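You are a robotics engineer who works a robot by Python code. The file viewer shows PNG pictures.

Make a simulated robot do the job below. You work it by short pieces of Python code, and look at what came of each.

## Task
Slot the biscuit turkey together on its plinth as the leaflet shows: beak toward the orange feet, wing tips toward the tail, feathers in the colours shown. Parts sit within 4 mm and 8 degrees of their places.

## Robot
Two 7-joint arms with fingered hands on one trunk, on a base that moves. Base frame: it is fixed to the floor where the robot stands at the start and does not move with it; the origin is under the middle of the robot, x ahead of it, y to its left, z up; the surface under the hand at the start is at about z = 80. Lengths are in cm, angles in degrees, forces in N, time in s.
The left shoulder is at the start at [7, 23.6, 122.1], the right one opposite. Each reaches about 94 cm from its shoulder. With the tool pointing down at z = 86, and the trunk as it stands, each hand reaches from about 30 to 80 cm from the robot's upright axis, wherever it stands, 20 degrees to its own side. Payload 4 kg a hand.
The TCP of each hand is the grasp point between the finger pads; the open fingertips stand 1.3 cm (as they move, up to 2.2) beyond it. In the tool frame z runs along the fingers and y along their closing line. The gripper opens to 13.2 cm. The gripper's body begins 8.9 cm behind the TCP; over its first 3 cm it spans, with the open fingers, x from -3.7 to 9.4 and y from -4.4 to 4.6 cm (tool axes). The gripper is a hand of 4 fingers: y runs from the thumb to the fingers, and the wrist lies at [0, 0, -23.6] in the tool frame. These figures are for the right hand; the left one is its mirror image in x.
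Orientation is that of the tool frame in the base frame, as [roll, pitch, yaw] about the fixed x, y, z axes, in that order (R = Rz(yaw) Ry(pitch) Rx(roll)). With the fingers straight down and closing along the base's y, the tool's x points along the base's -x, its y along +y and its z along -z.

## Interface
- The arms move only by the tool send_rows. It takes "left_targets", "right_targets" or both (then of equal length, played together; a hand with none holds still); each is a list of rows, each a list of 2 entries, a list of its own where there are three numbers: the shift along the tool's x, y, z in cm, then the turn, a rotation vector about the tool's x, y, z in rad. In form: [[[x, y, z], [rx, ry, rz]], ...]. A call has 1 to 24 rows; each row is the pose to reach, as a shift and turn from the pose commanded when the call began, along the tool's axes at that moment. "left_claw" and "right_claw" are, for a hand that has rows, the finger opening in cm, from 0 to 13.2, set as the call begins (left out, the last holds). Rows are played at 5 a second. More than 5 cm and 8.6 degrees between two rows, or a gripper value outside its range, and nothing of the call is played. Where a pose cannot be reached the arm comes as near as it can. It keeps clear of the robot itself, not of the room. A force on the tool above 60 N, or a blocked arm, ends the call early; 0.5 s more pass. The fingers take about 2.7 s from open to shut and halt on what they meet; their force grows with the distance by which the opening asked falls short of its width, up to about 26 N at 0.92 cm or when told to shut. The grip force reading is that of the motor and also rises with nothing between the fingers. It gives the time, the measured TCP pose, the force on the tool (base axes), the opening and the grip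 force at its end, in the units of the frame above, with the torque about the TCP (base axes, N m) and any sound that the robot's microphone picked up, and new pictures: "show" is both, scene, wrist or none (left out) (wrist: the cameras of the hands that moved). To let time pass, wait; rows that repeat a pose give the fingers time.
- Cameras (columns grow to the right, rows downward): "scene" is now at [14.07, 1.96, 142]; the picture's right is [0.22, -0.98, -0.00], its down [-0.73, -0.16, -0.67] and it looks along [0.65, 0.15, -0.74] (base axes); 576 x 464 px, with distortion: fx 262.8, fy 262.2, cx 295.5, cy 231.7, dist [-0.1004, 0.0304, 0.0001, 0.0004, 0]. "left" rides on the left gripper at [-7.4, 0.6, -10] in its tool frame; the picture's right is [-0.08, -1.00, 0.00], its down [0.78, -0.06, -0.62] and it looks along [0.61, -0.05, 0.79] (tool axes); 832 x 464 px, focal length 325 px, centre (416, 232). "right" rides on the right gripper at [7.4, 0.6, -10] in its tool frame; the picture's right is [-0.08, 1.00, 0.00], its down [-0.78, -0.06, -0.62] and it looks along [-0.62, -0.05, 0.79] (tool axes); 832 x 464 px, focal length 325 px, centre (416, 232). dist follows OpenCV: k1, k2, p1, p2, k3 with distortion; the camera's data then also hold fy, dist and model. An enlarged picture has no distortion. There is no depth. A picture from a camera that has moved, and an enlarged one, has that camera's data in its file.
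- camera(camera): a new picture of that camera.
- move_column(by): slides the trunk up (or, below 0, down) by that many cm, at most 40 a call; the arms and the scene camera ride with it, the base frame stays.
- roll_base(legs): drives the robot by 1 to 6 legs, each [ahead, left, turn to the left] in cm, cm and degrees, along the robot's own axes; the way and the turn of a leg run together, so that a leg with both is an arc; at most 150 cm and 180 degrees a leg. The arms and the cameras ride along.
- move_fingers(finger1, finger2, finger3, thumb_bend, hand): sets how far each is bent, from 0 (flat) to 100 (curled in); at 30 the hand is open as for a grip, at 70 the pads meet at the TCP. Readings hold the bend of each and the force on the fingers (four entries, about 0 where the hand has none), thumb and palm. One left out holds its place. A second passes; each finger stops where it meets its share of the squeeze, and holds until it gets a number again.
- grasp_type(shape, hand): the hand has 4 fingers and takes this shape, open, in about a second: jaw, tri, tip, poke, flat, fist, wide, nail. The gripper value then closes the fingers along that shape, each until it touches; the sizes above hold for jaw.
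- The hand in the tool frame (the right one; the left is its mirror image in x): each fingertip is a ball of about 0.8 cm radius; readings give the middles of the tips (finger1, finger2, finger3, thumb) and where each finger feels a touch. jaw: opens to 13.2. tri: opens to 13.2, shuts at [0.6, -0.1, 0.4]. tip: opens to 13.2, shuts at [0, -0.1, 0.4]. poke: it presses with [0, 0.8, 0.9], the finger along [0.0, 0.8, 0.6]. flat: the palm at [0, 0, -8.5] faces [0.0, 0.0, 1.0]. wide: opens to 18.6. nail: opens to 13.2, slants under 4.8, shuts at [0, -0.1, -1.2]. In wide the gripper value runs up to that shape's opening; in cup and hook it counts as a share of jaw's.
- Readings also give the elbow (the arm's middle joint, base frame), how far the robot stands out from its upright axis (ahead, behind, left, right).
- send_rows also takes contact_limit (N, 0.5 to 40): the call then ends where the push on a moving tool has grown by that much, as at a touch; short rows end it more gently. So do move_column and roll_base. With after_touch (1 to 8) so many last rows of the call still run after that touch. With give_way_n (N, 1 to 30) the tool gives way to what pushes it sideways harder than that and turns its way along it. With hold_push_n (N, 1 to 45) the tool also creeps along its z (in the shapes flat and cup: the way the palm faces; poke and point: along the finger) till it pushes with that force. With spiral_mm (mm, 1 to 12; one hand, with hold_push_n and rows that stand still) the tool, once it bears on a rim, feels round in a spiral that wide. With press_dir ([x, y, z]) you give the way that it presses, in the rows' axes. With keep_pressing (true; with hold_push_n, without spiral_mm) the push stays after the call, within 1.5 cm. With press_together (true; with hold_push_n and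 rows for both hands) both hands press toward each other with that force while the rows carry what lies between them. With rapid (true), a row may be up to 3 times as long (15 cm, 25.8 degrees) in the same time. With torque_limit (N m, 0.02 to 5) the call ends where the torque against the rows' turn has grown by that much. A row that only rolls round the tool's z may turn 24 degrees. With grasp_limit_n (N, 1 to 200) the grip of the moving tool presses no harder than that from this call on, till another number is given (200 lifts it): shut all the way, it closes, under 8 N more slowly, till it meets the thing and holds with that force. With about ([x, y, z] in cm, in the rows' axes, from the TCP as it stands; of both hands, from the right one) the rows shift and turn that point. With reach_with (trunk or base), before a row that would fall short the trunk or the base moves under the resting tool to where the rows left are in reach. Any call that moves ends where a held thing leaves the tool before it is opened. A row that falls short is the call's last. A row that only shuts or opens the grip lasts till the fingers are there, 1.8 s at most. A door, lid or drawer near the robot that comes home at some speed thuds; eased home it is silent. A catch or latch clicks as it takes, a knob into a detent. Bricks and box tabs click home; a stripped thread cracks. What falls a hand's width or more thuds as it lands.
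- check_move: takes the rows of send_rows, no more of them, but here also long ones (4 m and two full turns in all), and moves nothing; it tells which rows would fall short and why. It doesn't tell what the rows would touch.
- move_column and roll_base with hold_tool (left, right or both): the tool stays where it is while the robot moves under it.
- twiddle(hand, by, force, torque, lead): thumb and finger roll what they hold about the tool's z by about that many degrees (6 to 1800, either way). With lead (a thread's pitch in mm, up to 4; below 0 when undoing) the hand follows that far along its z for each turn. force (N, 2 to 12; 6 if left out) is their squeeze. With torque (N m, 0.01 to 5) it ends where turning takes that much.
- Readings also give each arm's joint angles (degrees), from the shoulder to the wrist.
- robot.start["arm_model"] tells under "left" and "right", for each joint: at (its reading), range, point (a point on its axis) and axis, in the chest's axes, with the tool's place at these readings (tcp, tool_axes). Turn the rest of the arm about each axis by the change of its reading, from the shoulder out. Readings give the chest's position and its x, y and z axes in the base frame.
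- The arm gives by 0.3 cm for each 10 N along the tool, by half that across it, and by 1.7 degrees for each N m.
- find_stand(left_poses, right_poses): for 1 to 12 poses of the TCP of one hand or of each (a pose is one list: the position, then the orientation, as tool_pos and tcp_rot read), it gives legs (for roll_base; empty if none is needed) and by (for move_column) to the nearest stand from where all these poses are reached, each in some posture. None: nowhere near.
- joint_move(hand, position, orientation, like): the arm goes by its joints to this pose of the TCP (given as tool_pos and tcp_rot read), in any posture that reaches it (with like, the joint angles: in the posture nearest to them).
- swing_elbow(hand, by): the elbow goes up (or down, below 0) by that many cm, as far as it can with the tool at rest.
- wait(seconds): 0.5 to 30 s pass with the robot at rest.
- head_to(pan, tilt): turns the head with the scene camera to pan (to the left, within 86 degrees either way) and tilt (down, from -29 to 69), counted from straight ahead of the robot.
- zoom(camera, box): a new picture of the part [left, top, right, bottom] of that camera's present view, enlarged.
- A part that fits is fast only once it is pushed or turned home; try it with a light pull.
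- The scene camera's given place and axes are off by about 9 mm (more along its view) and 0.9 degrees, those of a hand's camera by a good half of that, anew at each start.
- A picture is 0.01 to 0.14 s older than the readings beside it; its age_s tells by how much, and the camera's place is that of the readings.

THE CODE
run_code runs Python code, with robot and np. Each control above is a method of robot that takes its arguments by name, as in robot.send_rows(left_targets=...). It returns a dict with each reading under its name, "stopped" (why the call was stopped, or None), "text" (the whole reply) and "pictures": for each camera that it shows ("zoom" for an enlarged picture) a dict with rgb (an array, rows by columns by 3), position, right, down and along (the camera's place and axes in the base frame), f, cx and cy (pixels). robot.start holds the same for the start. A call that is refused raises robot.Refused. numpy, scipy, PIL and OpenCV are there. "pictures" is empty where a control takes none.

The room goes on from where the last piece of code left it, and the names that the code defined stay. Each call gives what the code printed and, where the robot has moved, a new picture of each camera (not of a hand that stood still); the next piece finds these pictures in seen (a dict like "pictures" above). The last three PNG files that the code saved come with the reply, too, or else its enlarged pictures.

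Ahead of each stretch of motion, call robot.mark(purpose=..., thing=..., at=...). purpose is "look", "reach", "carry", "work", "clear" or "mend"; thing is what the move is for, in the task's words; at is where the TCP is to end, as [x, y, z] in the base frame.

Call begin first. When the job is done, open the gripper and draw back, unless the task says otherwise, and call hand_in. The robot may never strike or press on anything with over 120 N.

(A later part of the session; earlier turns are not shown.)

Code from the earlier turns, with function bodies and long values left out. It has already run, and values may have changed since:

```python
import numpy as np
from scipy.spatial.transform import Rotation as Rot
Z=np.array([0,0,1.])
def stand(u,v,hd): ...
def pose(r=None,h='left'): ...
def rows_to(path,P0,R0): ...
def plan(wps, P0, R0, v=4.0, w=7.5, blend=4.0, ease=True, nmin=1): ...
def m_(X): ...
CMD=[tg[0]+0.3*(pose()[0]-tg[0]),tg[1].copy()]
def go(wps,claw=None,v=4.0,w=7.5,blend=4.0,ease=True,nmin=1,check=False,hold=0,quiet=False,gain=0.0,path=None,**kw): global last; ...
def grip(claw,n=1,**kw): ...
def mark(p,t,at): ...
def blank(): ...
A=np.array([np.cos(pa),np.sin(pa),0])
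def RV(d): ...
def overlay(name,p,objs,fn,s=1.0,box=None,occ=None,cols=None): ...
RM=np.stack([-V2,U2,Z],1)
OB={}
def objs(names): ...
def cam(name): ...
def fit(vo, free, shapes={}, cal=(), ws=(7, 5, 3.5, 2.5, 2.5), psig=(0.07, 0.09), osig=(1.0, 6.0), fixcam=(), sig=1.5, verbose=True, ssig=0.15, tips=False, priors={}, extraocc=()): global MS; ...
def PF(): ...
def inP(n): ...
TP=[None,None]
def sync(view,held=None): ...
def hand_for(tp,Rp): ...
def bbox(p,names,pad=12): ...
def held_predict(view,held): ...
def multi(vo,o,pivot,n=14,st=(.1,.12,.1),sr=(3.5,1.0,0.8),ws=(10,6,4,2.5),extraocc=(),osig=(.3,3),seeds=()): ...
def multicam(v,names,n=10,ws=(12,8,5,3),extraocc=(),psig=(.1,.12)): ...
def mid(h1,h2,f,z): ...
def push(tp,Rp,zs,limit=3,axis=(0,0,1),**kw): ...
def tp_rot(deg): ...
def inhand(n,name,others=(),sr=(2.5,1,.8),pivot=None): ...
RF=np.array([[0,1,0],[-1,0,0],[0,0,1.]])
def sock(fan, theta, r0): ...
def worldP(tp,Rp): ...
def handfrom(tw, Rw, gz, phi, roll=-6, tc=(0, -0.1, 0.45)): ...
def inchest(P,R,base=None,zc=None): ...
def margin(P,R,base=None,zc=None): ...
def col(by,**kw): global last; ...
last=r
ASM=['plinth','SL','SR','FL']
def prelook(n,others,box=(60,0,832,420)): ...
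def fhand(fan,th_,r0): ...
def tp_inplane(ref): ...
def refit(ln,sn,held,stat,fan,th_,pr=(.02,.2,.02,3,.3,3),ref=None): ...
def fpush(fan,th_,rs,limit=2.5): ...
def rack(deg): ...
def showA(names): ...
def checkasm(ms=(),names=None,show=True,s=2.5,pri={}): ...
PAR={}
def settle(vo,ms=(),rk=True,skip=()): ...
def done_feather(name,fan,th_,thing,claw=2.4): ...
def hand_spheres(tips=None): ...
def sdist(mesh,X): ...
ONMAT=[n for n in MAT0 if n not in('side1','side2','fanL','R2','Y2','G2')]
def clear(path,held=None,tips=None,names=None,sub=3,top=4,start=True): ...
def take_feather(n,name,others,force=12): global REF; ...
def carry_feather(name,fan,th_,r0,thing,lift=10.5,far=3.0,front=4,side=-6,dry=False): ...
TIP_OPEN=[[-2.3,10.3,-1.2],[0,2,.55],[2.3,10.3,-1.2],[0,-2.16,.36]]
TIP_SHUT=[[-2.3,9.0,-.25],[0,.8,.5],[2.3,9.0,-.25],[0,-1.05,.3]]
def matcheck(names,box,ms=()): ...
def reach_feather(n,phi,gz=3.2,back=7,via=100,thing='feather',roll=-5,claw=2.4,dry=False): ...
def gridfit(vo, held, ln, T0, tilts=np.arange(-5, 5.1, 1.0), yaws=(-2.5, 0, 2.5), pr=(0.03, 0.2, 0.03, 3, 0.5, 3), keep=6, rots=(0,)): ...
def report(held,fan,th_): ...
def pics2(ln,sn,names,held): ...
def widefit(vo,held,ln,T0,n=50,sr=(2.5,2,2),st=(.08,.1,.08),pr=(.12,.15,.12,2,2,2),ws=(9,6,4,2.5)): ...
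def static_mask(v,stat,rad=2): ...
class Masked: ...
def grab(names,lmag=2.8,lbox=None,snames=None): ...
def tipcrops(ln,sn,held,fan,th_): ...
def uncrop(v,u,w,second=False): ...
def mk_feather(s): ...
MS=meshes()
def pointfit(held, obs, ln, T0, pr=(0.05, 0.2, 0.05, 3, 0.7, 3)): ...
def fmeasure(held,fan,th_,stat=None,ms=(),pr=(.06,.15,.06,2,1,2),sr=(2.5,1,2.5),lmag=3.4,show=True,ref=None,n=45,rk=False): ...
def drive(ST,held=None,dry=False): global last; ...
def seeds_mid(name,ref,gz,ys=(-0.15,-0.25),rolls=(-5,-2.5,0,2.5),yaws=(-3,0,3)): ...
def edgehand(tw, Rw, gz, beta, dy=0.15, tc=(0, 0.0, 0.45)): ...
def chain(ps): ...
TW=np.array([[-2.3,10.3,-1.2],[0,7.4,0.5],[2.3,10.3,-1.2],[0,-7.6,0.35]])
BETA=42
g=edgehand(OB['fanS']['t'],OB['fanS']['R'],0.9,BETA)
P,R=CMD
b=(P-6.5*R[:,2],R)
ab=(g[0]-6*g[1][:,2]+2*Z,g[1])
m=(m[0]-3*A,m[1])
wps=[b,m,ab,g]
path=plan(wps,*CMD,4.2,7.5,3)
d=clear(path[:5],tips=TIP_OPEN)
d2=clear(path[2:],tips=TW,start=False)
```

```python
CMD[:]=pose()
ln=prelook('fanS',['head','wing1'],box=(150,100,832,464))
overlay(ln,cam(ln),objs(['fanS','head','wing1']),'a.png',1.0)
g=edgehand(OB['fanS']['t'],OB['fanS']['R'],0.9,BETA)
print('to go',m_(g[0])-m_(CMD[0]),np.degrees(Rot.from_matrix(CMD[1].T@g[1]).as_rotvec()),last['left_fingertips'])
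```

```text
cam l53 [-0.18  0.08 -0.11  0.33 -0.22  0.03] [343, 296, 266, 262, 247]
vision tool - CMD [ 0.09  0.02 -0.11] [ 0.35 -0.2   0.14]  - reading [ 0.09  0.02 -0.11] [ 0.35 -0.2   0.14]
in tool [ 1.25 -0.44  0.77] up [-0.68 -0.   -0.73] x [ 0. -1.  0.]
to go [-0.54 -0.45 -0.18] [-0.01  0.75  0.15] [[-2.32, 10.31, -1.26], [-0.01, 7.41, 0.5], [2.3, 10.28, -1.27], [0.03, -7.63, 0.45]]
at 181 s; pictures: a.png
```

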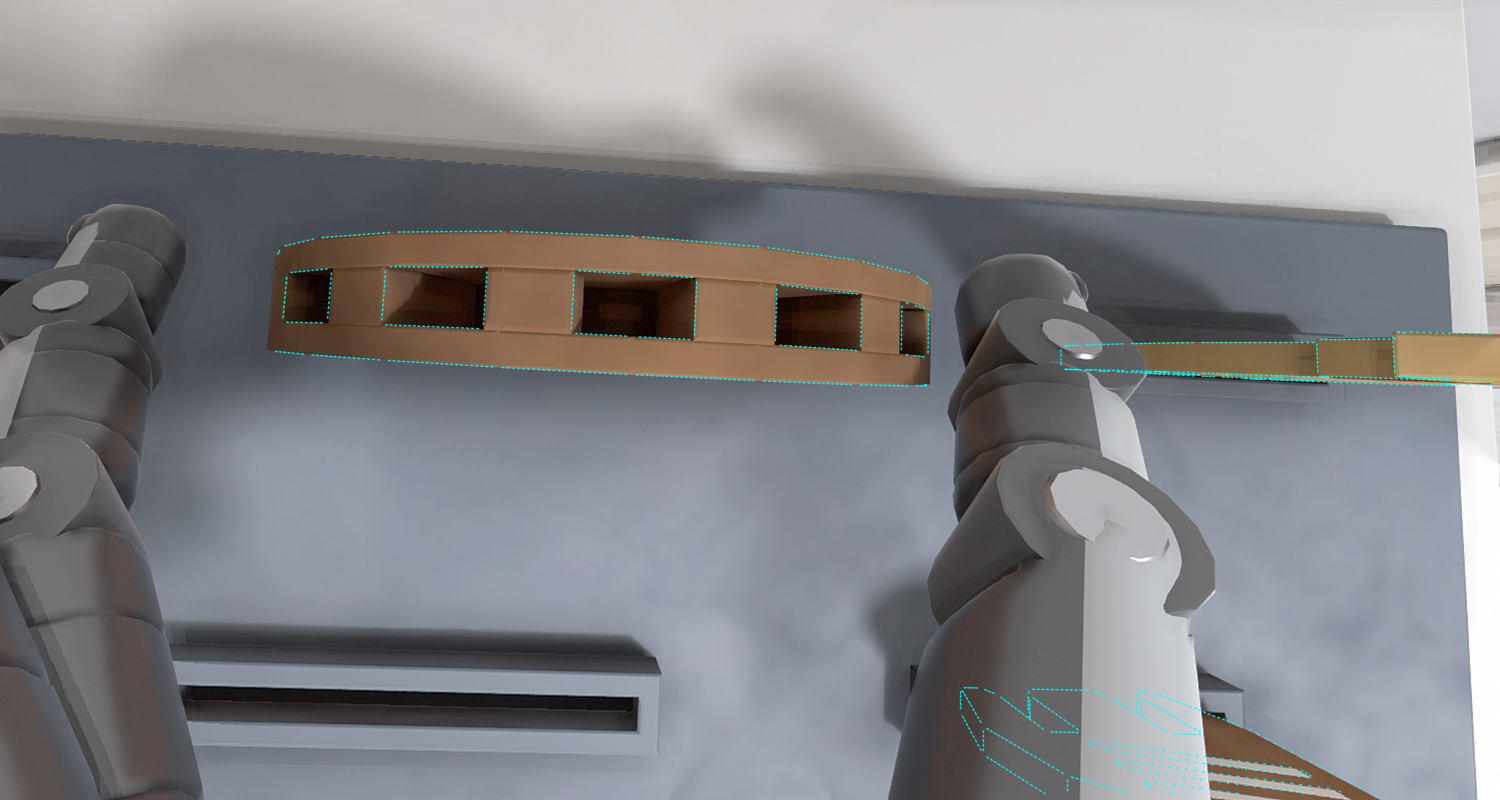

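```python
g=edgehand(OB['fanS']['t'],OB['fanS']['R'],0.9,BETA,dy=0.0,tc=(0,-0.1,0.45))
mark('reach','small fan',g[0])
r=go([g],claw=12.2,nmin=2)
print(last['left_fingertips'])
ln=prelook('fanS',['head','wing1'],box=(150,100,832,464));blank()
print('to go',m_(g[0])-m_(CMD[0]),np.degrees(Rot.from_matrix(CMD[1].T@g[1]).as_rotvec()))
tips=np.array(last['left_fingertips']);print('tips in fan',(CMD[0]+tips@CMD[1].T-OB['fanS']['t'])@OB['fanS']['R'])
```

```text
t 181.4 stop None P [86.6   2.18 86.44] uv [ 82.36 -26.85  86.44] rot [-179.7, 41.6, -162.0] F [-0.2, 0.0, 0.4] T [-0.02, 0.02, -0.02] w 12.34 gf 0.0 ff [0.1, 0.0, 0.0, 0.0, 0.0, 0.1] 
 q [73.8, 1.7, -125.0, 48.2, -48.4, -32.2, -95.4] chest z 139.86 ["left joints allow a turn about the tool's z of: [90.0, -360.0]"]
 M [ 83.08 -24.54  86.44]  err [-0.21 -0.31 -0.15] [ 0.07  0.54 -0.16]
[[-2.24, 9.81, -0.78], [-0.01, 6.63, 0.54], [2.27, 10.15, -1.1], [-0.01, -7.0, 0.4]]
cam l54 [-0.06  0.04 -0.02  0.3  -0.2   0.  ] [368, 303, 303, 299, 272]
vision tool - CMD [-0.08 -0.09 -0.14] [-0.07  0.34  0.12]  - reading [0.02 0.26 0.01] [ 0.25 -0.13  0.04]
in tool [ 0.42 -0.04  1.09] up [-0.66  0.   -0.75] x [ 0. -1. -0.]
to go [0.11 0.06 0.14] [ 0.11 -0.34  0.06]
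tips in fan [[ -9.85   0.73   3.17]
 [ -6.67  -0.06   0.7 ]
 [-10.18  -2.86   0.41]
 [  6.96  -0.12   0.8 ]]
at 181 s; pictures: scene, left, z.png
```

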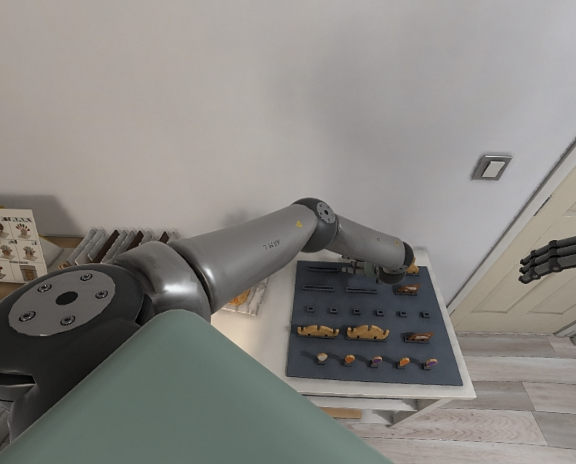

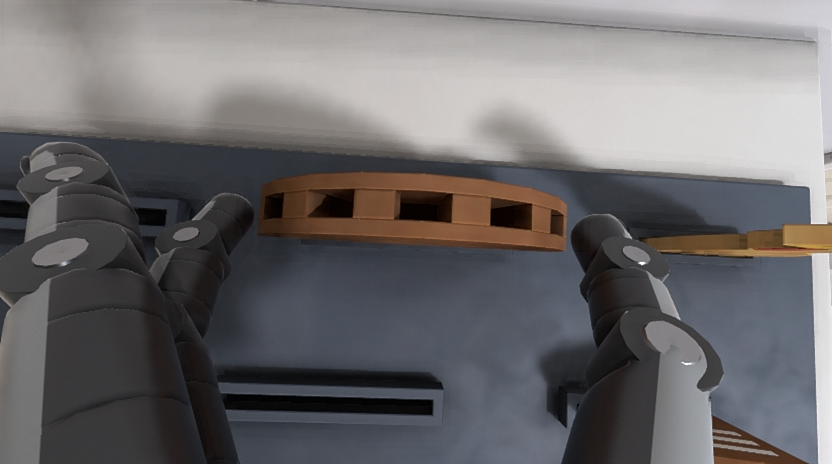

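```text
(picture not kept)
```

```python
r=grip(0,grasp_limit_n=16);print(last['left_fingertips'],last['left_touch'],last['left_bend'])
ln=inhand('fanS','FS',['head','wing1'],sr=(2,1,1))
print(m_(OB['FS']['t']),np.degrees(Rot.from_matrix(RM.T@OB['FS']['R']).as_rotvec()))
```

```text
t 182.9 stop None P [86.57  2.2  86.58] uv [ 82.34 -26.82  86.58] rot [-179.5, 41.6, -162.0] F [-0.3, -0.2, 0.5] T [0.0, 0.0, -0.02] w 10.58 gf 15.9 ff [0.0, 14.6, 0.1, 0.0, 14.9, 0.0] 
 q [73.8, 1.7, -125.0, 48.3, -48.3, -32.2, -95.3] chest z 139.86 ["left joints allow a turn about the tool's z of: [90.0, -360.0]"]
 M [ 83.06 -24.51  86.58]  err [-0.13 -0.22  0.13] [ 0.38  0.2  -0.1 ]
[[-2.33, 9.2, -0.44], [-0.02, 5.98, 0.64], [2.32, 9.25, -0.32], [0.0, -6.35, 0.41]] [None, [-0.03, 5.39, 0.61], None, [-0.02, -5.63, 0.53]] [12.0, 39.0, 12.0, 38.0]
cam l55 [-0.01  0.06 -0.05  0.07 -0.01  0.06] [129, 129, 129, 108, 92]
multi FS [(238, np.float64(0.0)), (238, np.float64(0.0)), (238, np.float64(0.0)), (200, np.float64(0.03)), (191, np.float64(0.03)), (189, np.float64(0.03))]
vision tool - CMD [ 0.05 -0.09 -0.03] [-0.31 -0.    0.04]  - reading [ 0.1   0.15 -0.16] [ 0.09 -0.08  0.22]
in tool [ 0.47 -0.13  1.17] up [-0.66 -0.01 -0.75] x [-0.   -1.    0.01]
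[ 83.63 -24.53  85.24] [0.05 0.05 0.33]
at 183 s; pictures: scene, left, a.png
```

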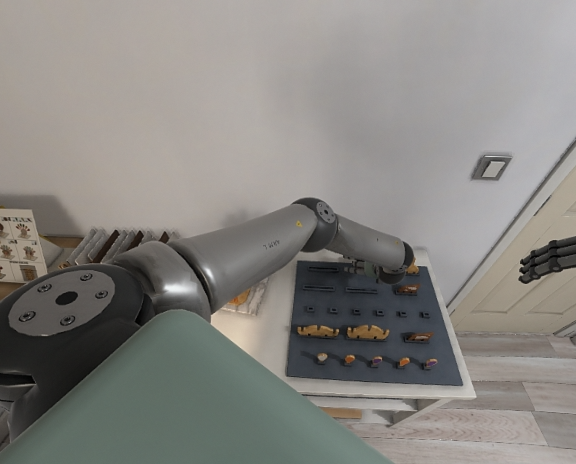

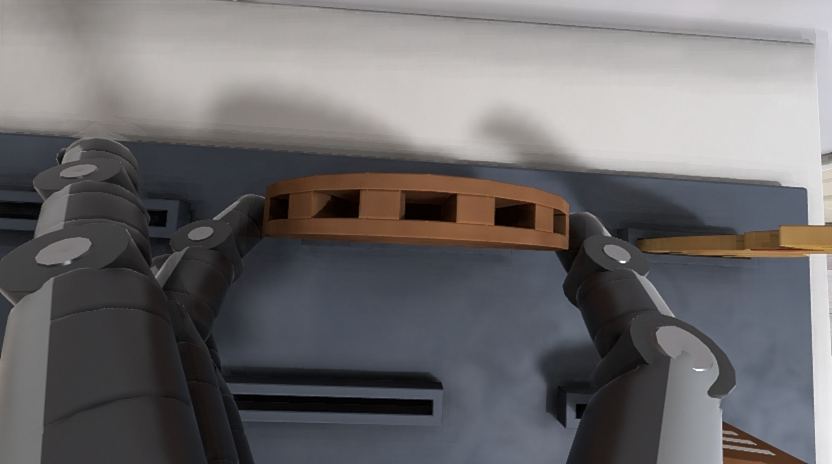

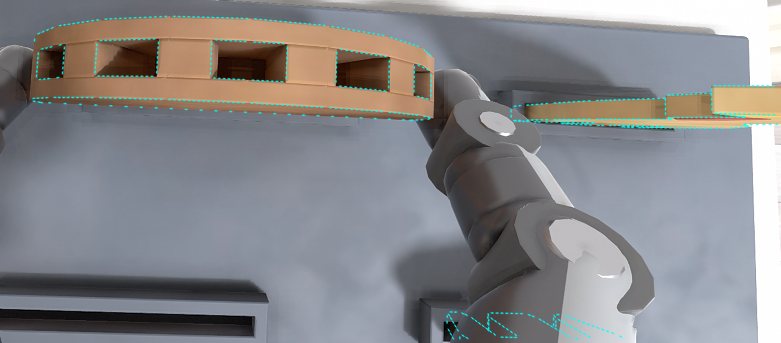

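```python
ONMAT.remove('fanS')
TS=np.array([1.46,0.02,0])
P,R=CMD;up=(P+6*Z,R);hv=hand_for(TS+[0,0,10.4],RF);ab=hand_for(TS+[-1.5,-1,12.5],RF)
m=hand_for(TS+[-3.5,-16,12.5],RF)
wps=[up,m,ab,hv];path=plan(wps,*CMD,4.0,7.5,3)
d=clear(path,'FS',top=6);go(wps,check=True)
if d>0.7:
    mark('carry','small fan',hv[0]);r=go(wps,blend=3)
```

```text
clear: ['F_R1 0.70 f1.0@16.0', 'F_Y1 0.89 f1.0@16.0', 'SL 1.04 held@16.0', 'SR 1.06 held@16.0', 'FL 1.29 held@16.0', 'F_G2 1.61 held@16.0']
16 every row is in reach

t 187.3 stop None P [65.62 46.49 94.19] uv [77.37 21.92 94.19] rot [-179.5, 41.6, -168.8] F [-0.5, -0.1, -1.1] T [-0.03, -0.02, 0.02] w 10.73 gf 16.0 ff [0.0, 13.6, 0.1, 0.1, 13.7, 0.0] 
 q [76.6, 95.0, -128.3, 116.3, 2.2, -37.4, -166.0] chest z 140.12 ["left joints allow a turn about the tool's z of: [0.0, -340.0]"]
 M [76.73 24.07 94.19]  err [-0.21 -0.02  0.26] [-0.26  0.09 -0.34]
at 187 s; pictures: scene, left
```

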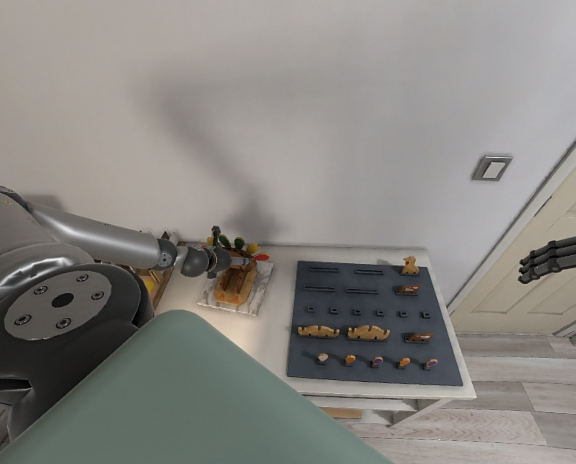

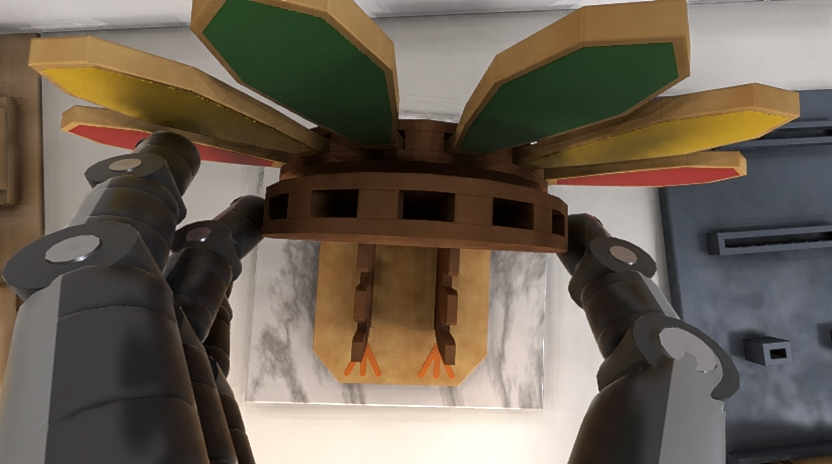

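```python
def measure2(held,tp,Rp,stat=None,lbox=(20,0,832,420),lmag=2.2,sr=(2.5,.7,.6),st=(.06,.08,.06),n=12,loose=(),pivot=None,camfrom=None):
    stat=list(stat or ASM)
    ln,sn=grab(stat+[held],lmag=lmag,lbox=list(lbox));held_predict(ln,held)
    fit({sn:['plinth']},[],ws=(6,4,3),psig=(.1,.12),extraocc=stat[1:]+[held],verbose=False)
    fit({sn:stat},[],ws=(4,3),psig=(.1,.12),extraocc=[held],verbose=False)
    multicam(ln,camfrom or stat,n=8,extraocc=[held]+[o for o in stat if camfrom and o not in camfrom]);held_predict(ln,held)
    vo={ln:stat+[held],sn:stat+[held]}
    pivot=TP[1].T@(np.array([0,-.1,.45])-TP[0]) if pivot is None else pivot
    multi(vo,held,pivot,n=n,sr=sr,st=st)
    fit(vo,[held]+list(loose),ws=(4,3,2.5),psig=(.1,.12),osig=(.3,2.5),priors={o:[.08,.06,.03,1.5,.6,.6] for o in loose},verbose=False)
    t,R=inP(held);print('held in plinth',np.round(t,2),'rot',np.round(np.degrees(Rot.from_matrix(R@Rp.T).as_rotvec()),2))
    showA([o for o in loose if OB[o]['k'] not in ('fL','fS')]);sync(ln,held)
    names=stat+[held];cols=[1 if o==held else 0 for o in names]
    overlay(ln,cam(ln),objs(names),'a.png',0.8,cols=cols)
    b=bbox(cam(sn),names,15);overlay(sn,cam(sn),objs(names),'b.png',min(3.0,1000/(b[3]-b[1])),b,cols=cols)
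    return ln,sn
ln,sn=measure2('FS',TS,RF,loose=['SL','SR'])
```

```text
cam l56 [ 0.1   0.17 -0.08 -0.15  0.14 -0.33] [771, 768, 741, 728, 455]
multi FS [(271, np.float64(0.0)), (271, np.float64(0.0)), (271, np.float64(0.0)), (271, np.float64(0.0)), (271, np.float64(0.0)), (271, np.float64(0.0))]
held in plinth [ 1.34  0.01 10.54] rot [-0.63  0.98 -0.34]
SL [ 0.08  2.58 -0.94] [ 0.01  0.13 -0.23]
SR [ 0.07 -2.6  -0.94] [ 0.13 -0.   -0.22]
vision tool - CMD [-0.06 -0.01  0.15] [-0.18  0.19 -0.01]  - reading [ 0.13  0.07 -0.11] [-0.13  0.11 -0.43]
in tool [ 0.52 -0.13  1.13] up [-0.67  0.   -0.74] x [-0. -1. -0.]
at 187 s; pictures: a.png, b.png
```

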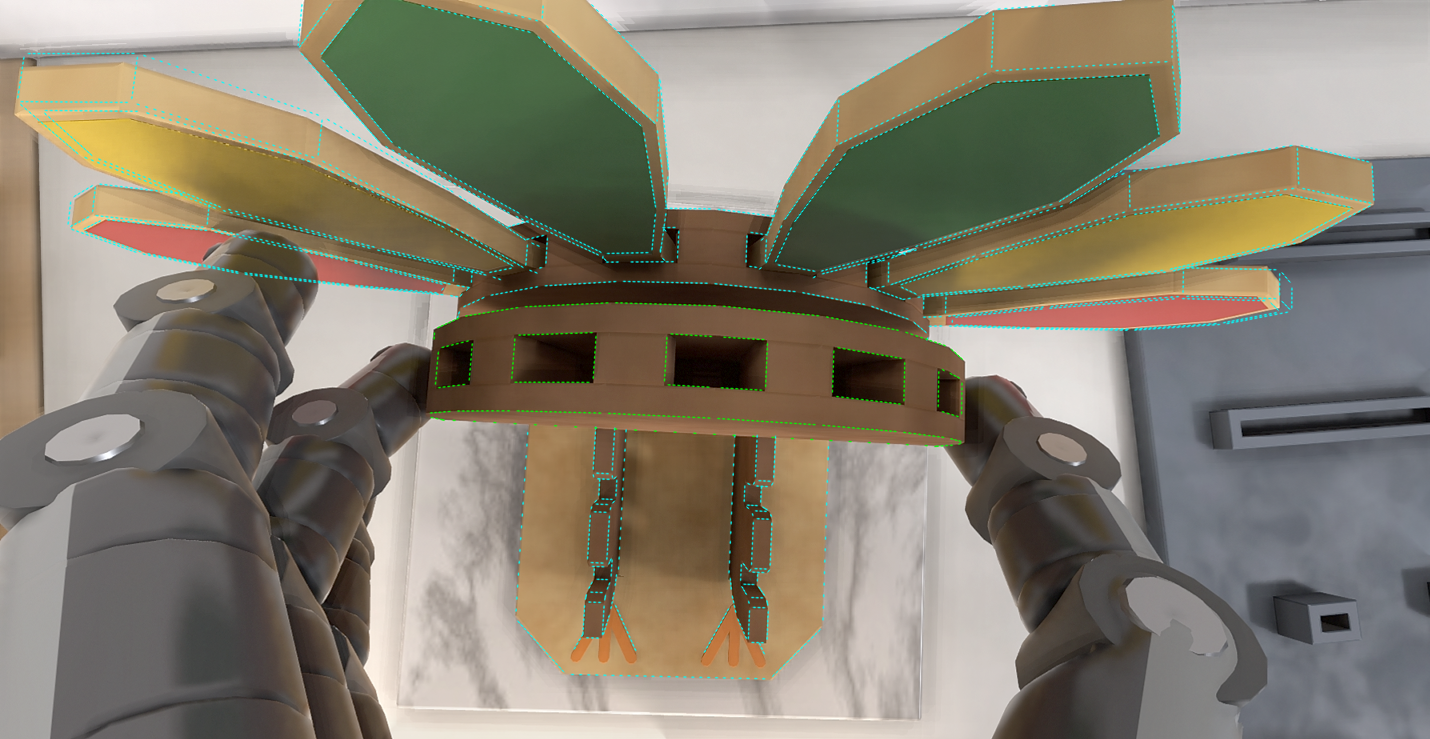

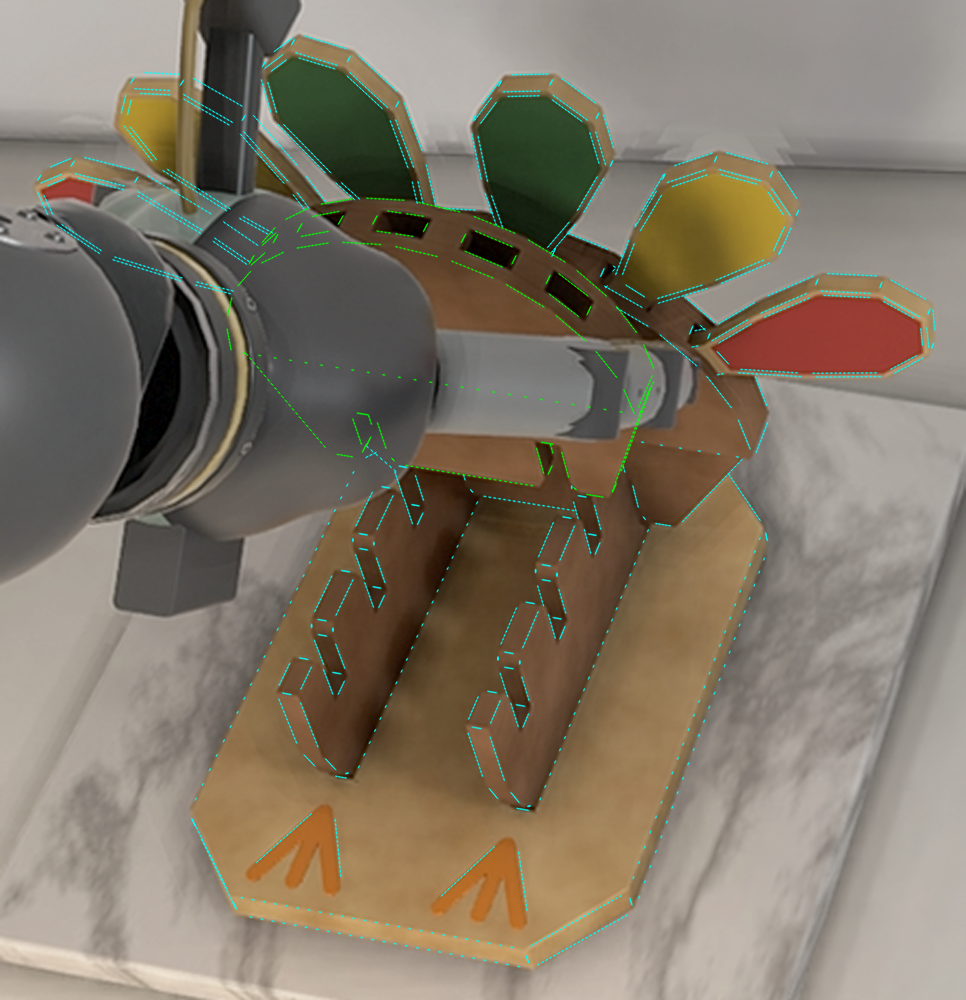

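```python
TS=np.array([1.47,-0.01,0])
print(chain([hand_for(TS+[0,0,z_],RF) for z_ in (10.2,9,8,7,6,5.1)]))
mark('work','small fan',hand_for(TS+[0,0,5.2],RF)[0])
r=push(TS,RF,(10.25,9.9,9.55,9.2,8.8,8.4,8.0,7.75),limit=3)
ln,sn=measure2('FS',TS,RF,loose=['SL','SR'],n=5)
```

```text
every row is in reach
t 189.4 stop None P [65.95 46.38 91.49] uv [77.65 21.71 91.49] rot [179.6, 42.3, -169.5] F [-0.2, -0.7, -1.5] T [0.0, 0.02, -0.04] w 10.73 gf 16.6 ff [0.1, 13.6, 0.0, 0.0, 13.5, 0.0] 
 q [73.1, 89.6, -130.9, 112.4, 9.6, -38.3, -166.1] chest z 140.12 ["left joints allow a turn about the tool's z of: [0.0, -330.0]"]
 M [77.01 23.86 91.49]  err [ 0.02 -0.18  0.2 ] [-0.1   0.15  0.1 ]
cam l57 [-0.03 -0.01  0.03 -0.05  0.06 -0.29] [634, 597, 589, 464, 402]
multi FS [(297, np.float64(0.0)), (297, np.float64(0.0)), (295, np.float64(0.01)), (61, np.float64(0.07)), (41, np.float64(0.05))]
held in plinth [ 1.6  -0.1   7.93] rot [ 0.05  0.07 -0.31]
SL [ 0.05  2.58 -0.93] [-0.05  0.24 -0.26]
SR [ 0.04 -2.62 -0.94] [ 0.02  0.13 -0.37]
vision tool - CMD [ 0.14 -0.06  0.18] [ 0.07  0.12 -0.31]  - reading [ 0.07  0.1  -0.02] [-0.05 -0.05 -0.3 ]
in tool [ 0.52 -0.13  1.14] up [-0.67  0.   -0.74] x [-0. -1. -0.]
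at 189 s; pictures: scene, left, a.png, b.png
```

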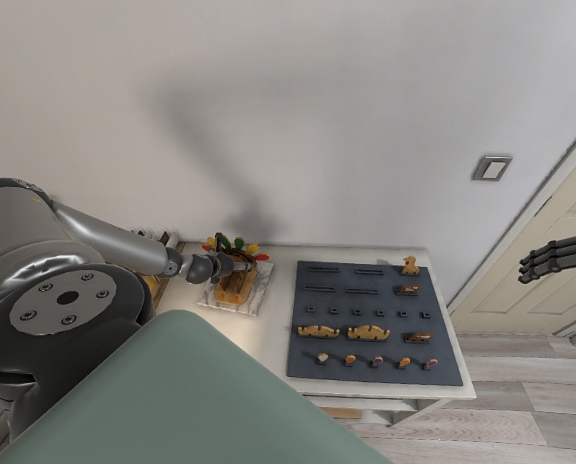

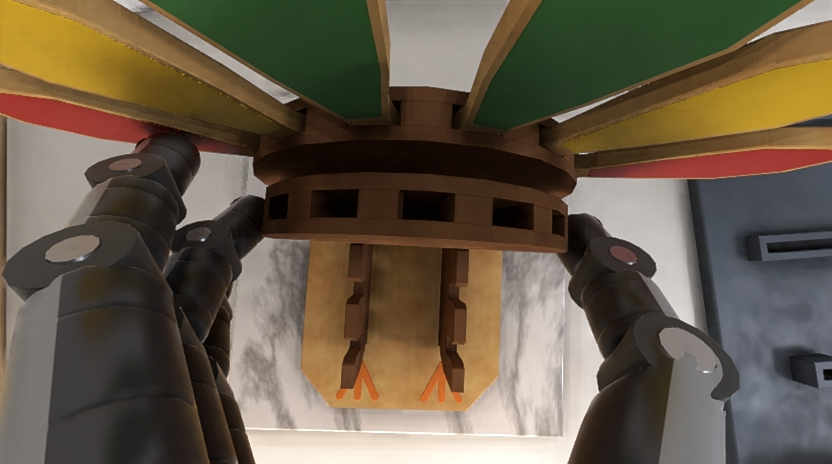

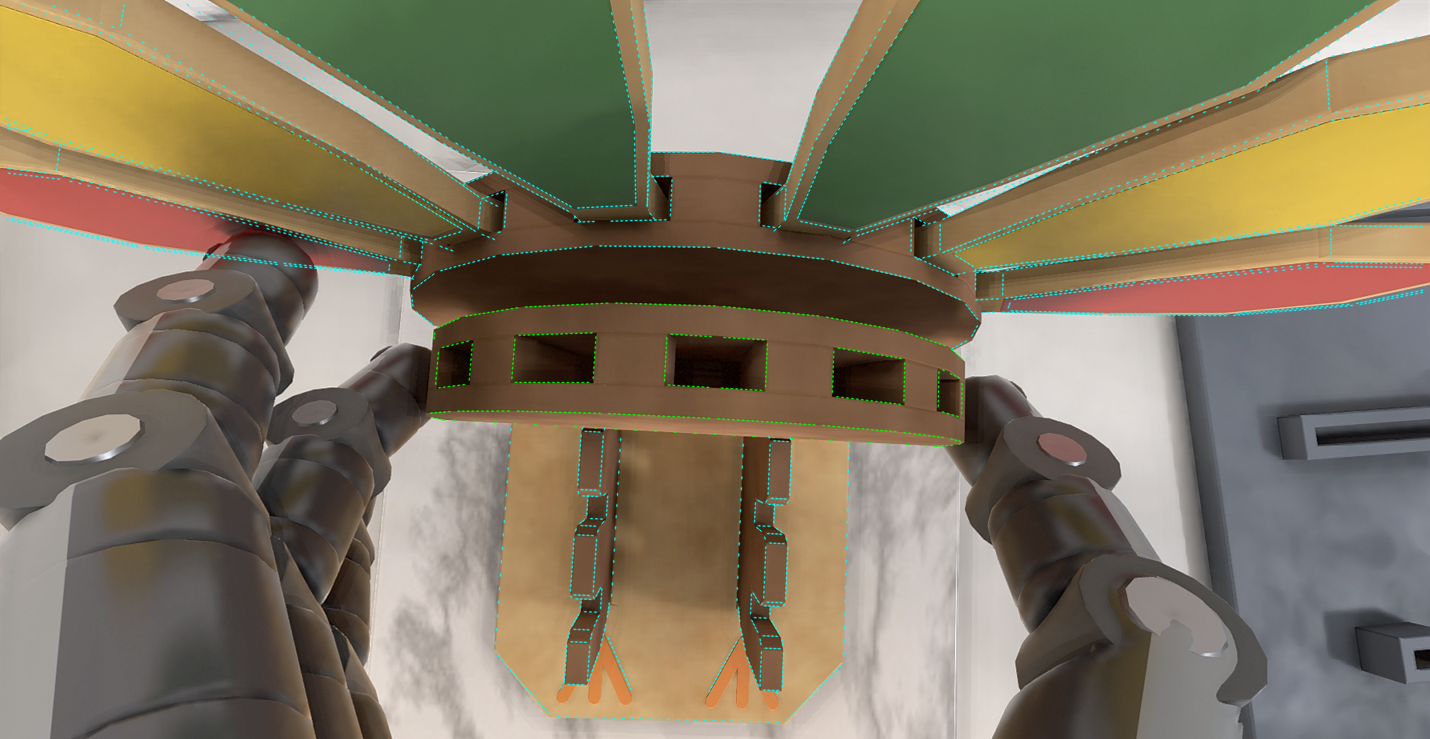

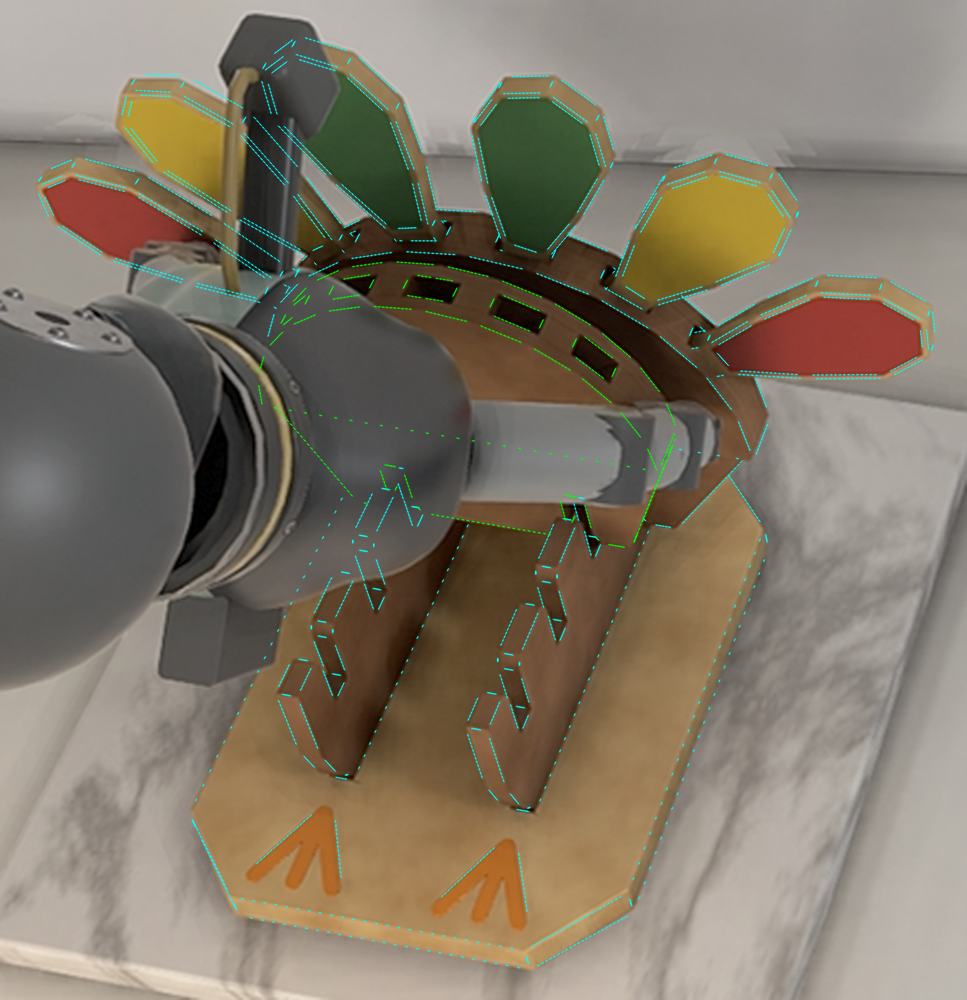

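```python
TS=np.array([1.46,-0.02,0])
r=push(TS,RF,(7.75,7.45,7.15,6.8,6.4,6.0,5.6,5.3,5.1,4.95),limit=4)
ln,sn=measure2('FS',TS,RF,loose=['SL','SR'],n=5)
```

```text
t 192.1 stop stopped in row 10 (left hand): the force on the tool changed by as much as was asked; the commanded pose now lies on the row's line, as far along as the tool got P [65.91 46.48 88.72] uv [77.64 21.81 88.72] rot [179.7, 43.0, -168.9] F [0.5, 0.4, 1.1] T [-0.04, -0.02, -0.02] w 10.74 gf 15.9 ff [0.1, 14.0, 0.0, 0.1, 14.1, 0.1] 
 q [65.2, 85.0, -128.3, 108.4, 15.5, -38.6, -165.1] chest z 140.01 ["left joints allow a turn about the tool's z of: [10.0, -330.0]", "stopped in row 10 (left hand): the force on the tool changed by as much as was asked; the commanded pose now lies on the row's line, as far along as the tool got"]
 M [77.01 23.97 88.72]  err [ 0.02 -0.07  0.23] [-0.38 -0.59 -0.36]
cam l58 [-0.02  0.1  -0.03  0.01 -0.05 -0.16] [538, 518, 516, 513, 434]
multi FS [(246, np.float64(0.0)), (245, np.float64(0.02)), (244, np.float64(0.02)), (64, np.float64(0.41)), (43, np.float64(0.19))]
held in plinth [ 1.48 -0.04  5.21] rot [-0.14 -0.35  0.34]
SL [ 0.05  2.59 -0.93] [ 0.03  0.13 -0.14]
SR [ 0.04 -2.61 -0.94] [-0.02  0.25 -0.13]
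vision tool - CMD [-0.02  0.04  0.  ] [ 0.01  0.14 -0.14]  - reading [-0.02  0.04  0.  ] [ 0.01  0.14 -0.14]
in tool [ 0.51 -0.14  1.12] up [-0.68  0.01 -0.74] x [-0.   -1.   -0.01]
at 192 s; pictures: scene, left, a.png, b.png
```

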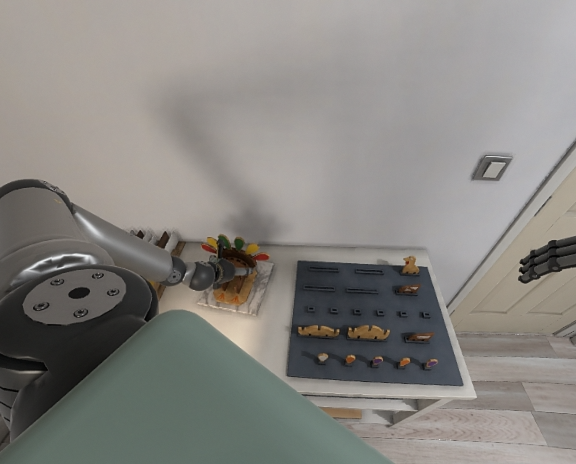

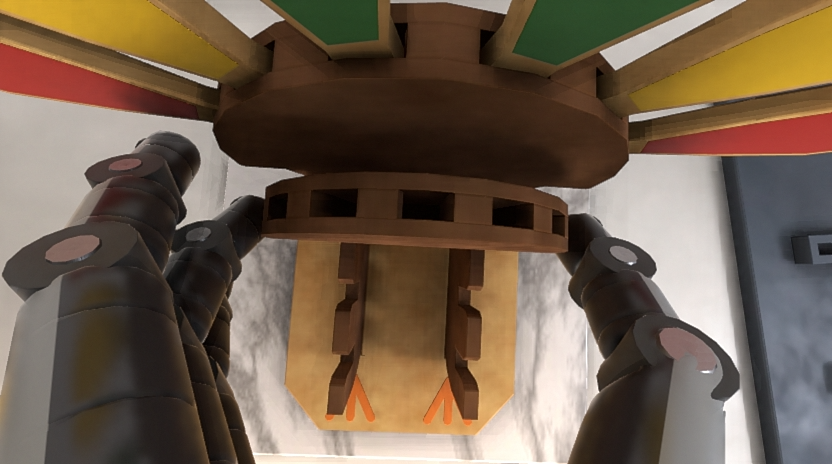

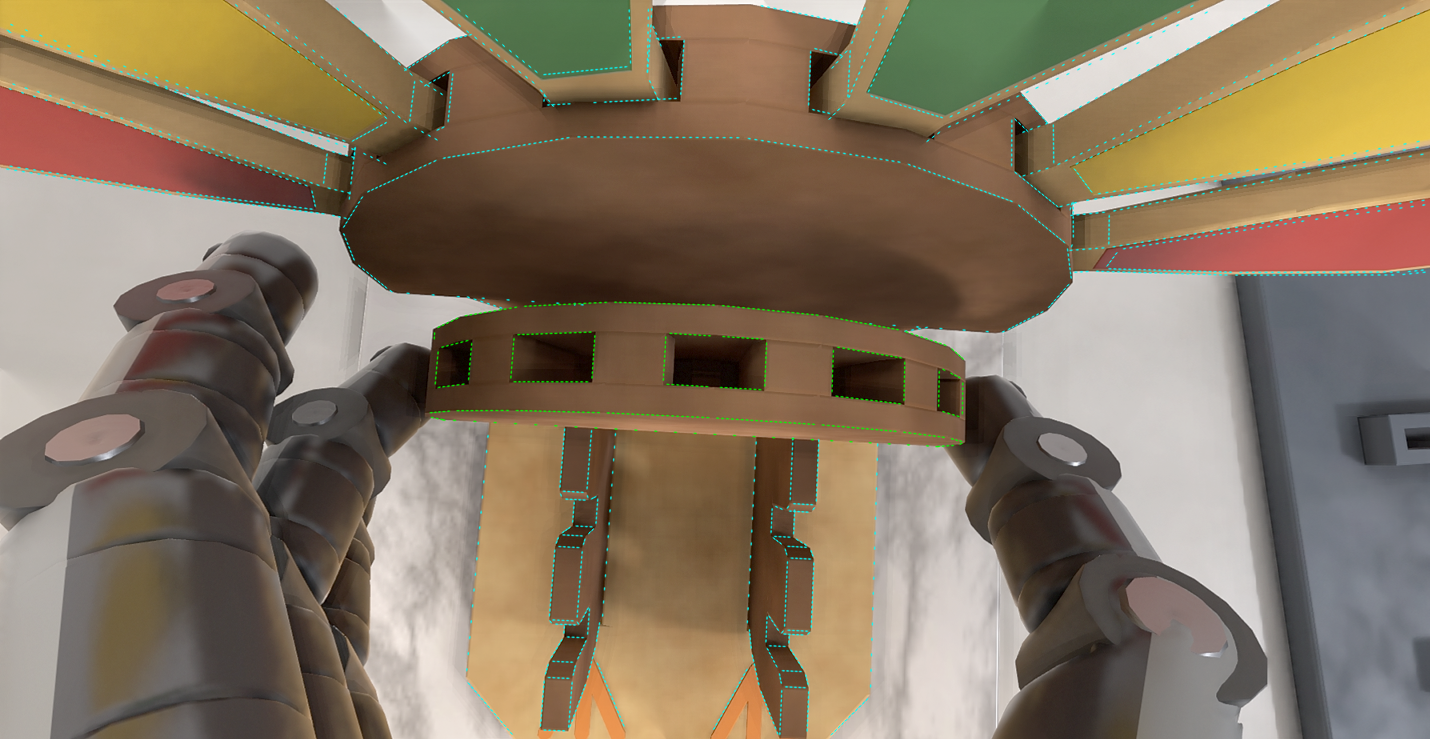

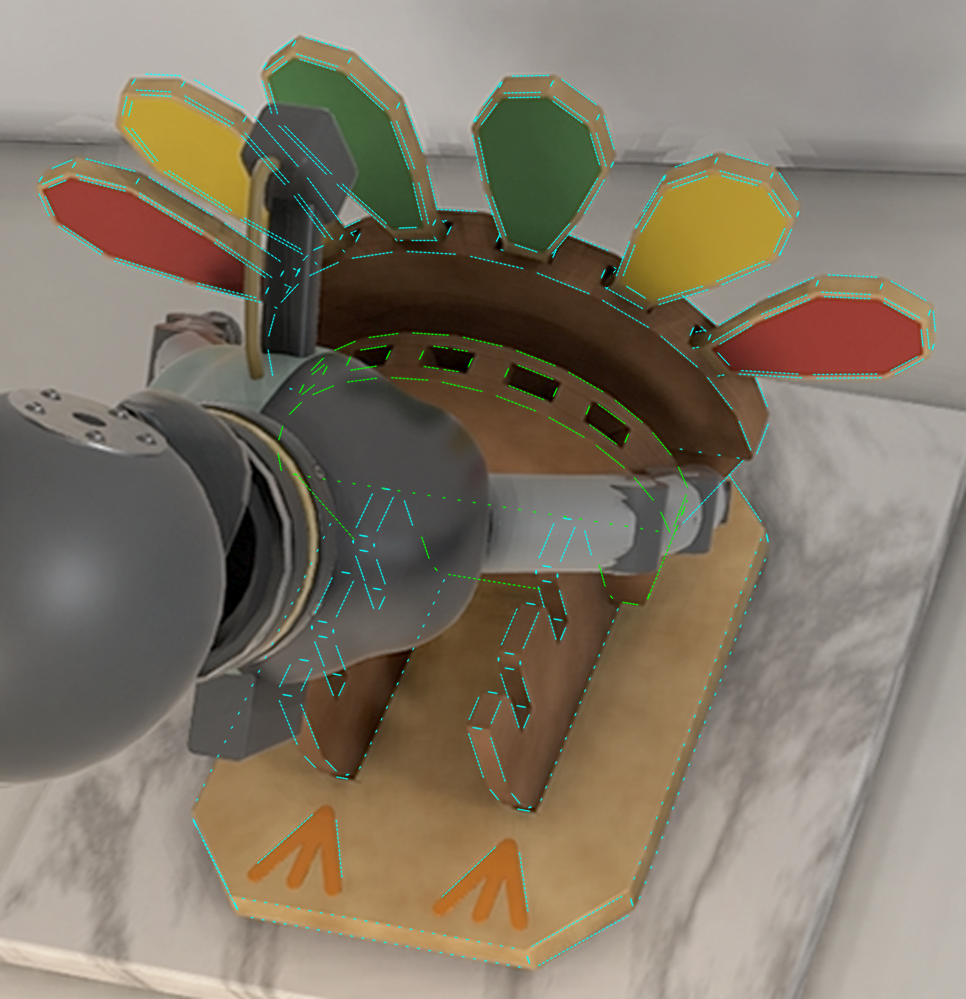

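```python
ASM.append('FS')
vo={ln:ASM,sn:ASM}
import io,contextlib
def quiet(f,*a,**k):
    with contextlib.redirect_stdout(io.StringIO()): return f(*a,**k)
v2={'l56':[o for o in ASM if o!='FS'],'s56':[o for o in ASM if o!='FS']}
FSp=(OB['FS']['R'].copy(),OB['FS']['t'].copy())
for o in ('F_Y1','F_R2','F_R1'): multi({'l56':[o],sn:[o]},o,[0,0,-1.5],n=10,st=(.06,.03,.08),sr=(1.5,1.5,1),osig=(.12,2),extraocc=['FL'])
for n in PAR:
    tp,Rp=sock(*PAR[n],0);t,R=inP(n);print(n,'in socket',np.round(Rp.T@(t-tp),2),np.degrees(Rot.from_matrix(Rp.T@R).as_rotvec()))
BIG=['FL']+[n for n in PAR]
def hclear(P,R,tips,names):
    S,L=hand_spheres(tips);Xw=S[:,:3]@R.T+P;best=(9,'','')
    for n in names:
        d=sdist(MS[OB[n]['k']],(Xw-OB[n]['t'])@OB[n]['R'])-S[:,3];k=d.argmin()
        if d[k]<best[0]: best=(round(float(d[k]),2),n,L[k])
    return best
for th in (0,24,-24,48,-48):
  for phi in (0,-np.sign(th)*15) if th else (0,):
    for al in (-5,5,15):
        print(th,phi,al,[hclear(*handfrom(*worldP(*sock('FS',th,r0)),3.7,phi,roll=al,tc=(0,-0.18,0.42)),TIP_SHUT,BIG) for r0 in (7.2,6.6,5.9)])
```

```text
multi F_Y1 [(213, np.float64(0.0)), (148, np.float64(0.03)), (136, np.float64(0.02)), (109, np.float64(0.03)), (106, np.float64(0.19)), (45, np.float64(0.15))]
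multi F_R2 [(181, np.float64(0.0)), (180, np.float64(0.03)), (180, np.float64(0.04)), (143, np.float64(0.07)), (142, np.float64(0.06)), (137, np.float64(0.06))]
multi F_R1 [(149, np.float64(0.0)), (115, np.float64(0.06)), (110, np.float64(0.04)), (110, np.float64(0.08)), (104, np.float64(0.05)), (58, np.float64(0.1))]
F_R2 in socket [ 0.07 -0.1   7.28] [ 0.32  3.48 -0.22]
F_Y2 in socket [ 0.08 -0.06  7.25] [-0.51  4.04 -0.16]
F_G2 in socket [ 0.11 -0.12  7.22] [ 0.77  3.58 -0.68]
F_G1 in socket [-0.09 -0.04  7.25] [ 0.55 -3.3  -0.52]
F_R1 in socket [-0.05 -0.03  7.22] [-0.14 -3.88 -0.04]
F_Y1 in socket [-0.06 -0.08  7.23] [-0.18 -4.98  0.17]
0 0 -5 [(0.01, 'F_G1', 'f4.1'), (-0.12, 'F_G1', 'f4.1'), (-0.15, 'F_G1', 'f4.1')]
0 0 5 [(0.32, 'F_G1', 'f4.1'), (0.07, 'F_G1', 'f4.1'), (0.01, 'F_G1', 'f4.1')]
0 0 15 [(0.66, 'F_G1', 'f4.1'), (0.41, 'F_G1', 'f4.1'), (0.3, 'F_G1', 'f4.1')]
24 0 -5 [(-0.33, 'F_G1', 'f4.1'), (-0.52, 'F_G1', 'f4.1'), (-0.5, 'F_G1', 'f4.1')]
24 0 5 [(-0.01, 'F_G1', 'f4.1'), (-0.2, 'F_G1', 'f4.1'), (-0.38, 'F_G1', 'f4.1')]
24 0 15 [(0.35, 'F_G1', 'f4.1'), (0.19, 'F_G1', 'f4.1'), (0.06, 'F_G1', 'f4.1')]
24 -15 -5 [(-0.66, 'F_G1', 'f4.1'), (-0.89, 'F_G1', 'f4.1'), (-1.07, 'F_G1', 'f4.1')]
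24 -15 5 [(-0.45, 'F_G1', 'f4.1'), (-0.7, 'F_G1', 'f4.1'), (-1.01, 'F_G1', 'f4.1')]
24 -15 15 [(-0.04, 'F_G1', 'f4.1'), (-0.39, 'F_G1', 'f4.1'), (-0.75, 'F_G1', 'f4.1')]
-24 0 -5 [(-0.51, 'F_G2', 'f4.1'), (-0.73, 'F_G2', 'f4.1'), (-0.69, 'F_G2', 'f4.1')]
-24 0 5 [(-0.21, 'F_G2', 'f4.1'), (-0.4, 'F_G2', 'f4.1'), (-0.56, 'F_G2', 'f4.1')]
-24 0 15 [(0.15, 'F_G2', 'f4.1'), (-0.01, 'F_G2', 'f4.1'), (-0.15, 'F_G2', 'f4.1')]
-24 15 -5 [(-0.87, 'F_G2', 'f4.1'), (-1.02, 'F_G2', 'f4.1'), (-1.2, 'F_G2', 'f4.1')]
-24 15 5 [(-0.64, 'F_G2', 'f4.1'), (-0.84, 'F_G2', 'f4.1'), (-1.14, 'F_G2', 'f4.1')]
-24 15 15 [(-0.24, 'F_G2', 'f4.1'), (-0.59, 'F_G2', 'f4.1'), (-0.94, 'F_G2', 'f4.1')]
48 0 -5 [(-0.28, 'F_Y1', 'f4.1'), (-0.5, 'F_Y1', 'f4.1'), (-0.52, 'F_Y1', 'f4.1')]
48 0 5 [(0.02, 'F_Y1', 'f4.1'), (-0.17, 'F_Y1', 'f4.1'), (-0.33, 'F_Y1', 'f4.1')]
48 0 15 [(0.38, 'F_Y1', 'f4.1'), (0.21, 'F_Y1', 'f4.1'), (0.07, 'F_Y1', 'f4.1')]
48 -15 -5 [(-0.64, 'F_Y1', 'f4.1'), (-0.84, 'F_Y1', 'f4.1'), (-1.08, 'F_Y1', 'f4.1')]
48 -15 5 [(-0.42, 'F_Y1', 'f4.1'), (-0.67, 'F_Y1', 'f4.1'), (-0.97, 'F_Y1', 'f4.1')]
48 -15 15 [(-0.02, 'F_Y1', 'f4.1'), (-0.35, 'F_Y1', 'f4.1'), (-0.71, 'F_Y1', 'f4.1')]
-48 0 -5 [(-0.33, 'F_Y2', 'f4.1'), (-0.54, 'F_Y2', 'f4.1'), (-0.51, 'F_Y2', 'f4.1')]
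-48 0 5 [(-0.02, 'F_Y2', 'f4.1'), (-0.21, 'F_Y2', 'f4.1'), (-0.39, 'F_Y2', 'f4.1')]
-48 0 15 [(0.35, 'F_Y2', 'f4.1'), (0.18, 'F_Y2', 'f4.1'), (0.05, 'F_Y2', 'f4.1')]
-48 15 -5 [(-0.67, 'F_Y2', 'f4.1'), (-0.89, 'F_Y2', 'f4.1'), (-1.08, 'F_Y2', 'f4.1')]
-48 15 5 [(-0.45, 'F_Y2', 'f4.1'), (-0.71, 'F_Y2', 'f4.1'), (-1.01, 'F_Y2', 'f4.1')]
-48 15 15 [(-0.04, 'F_Y2', 'f4.1'), (-0.38, 'F_Y2', 'f4.1'), (-0.75, 'F_Y2', 'f4.1')]
at 192 s; pictures: none, as the robot has not moved
```

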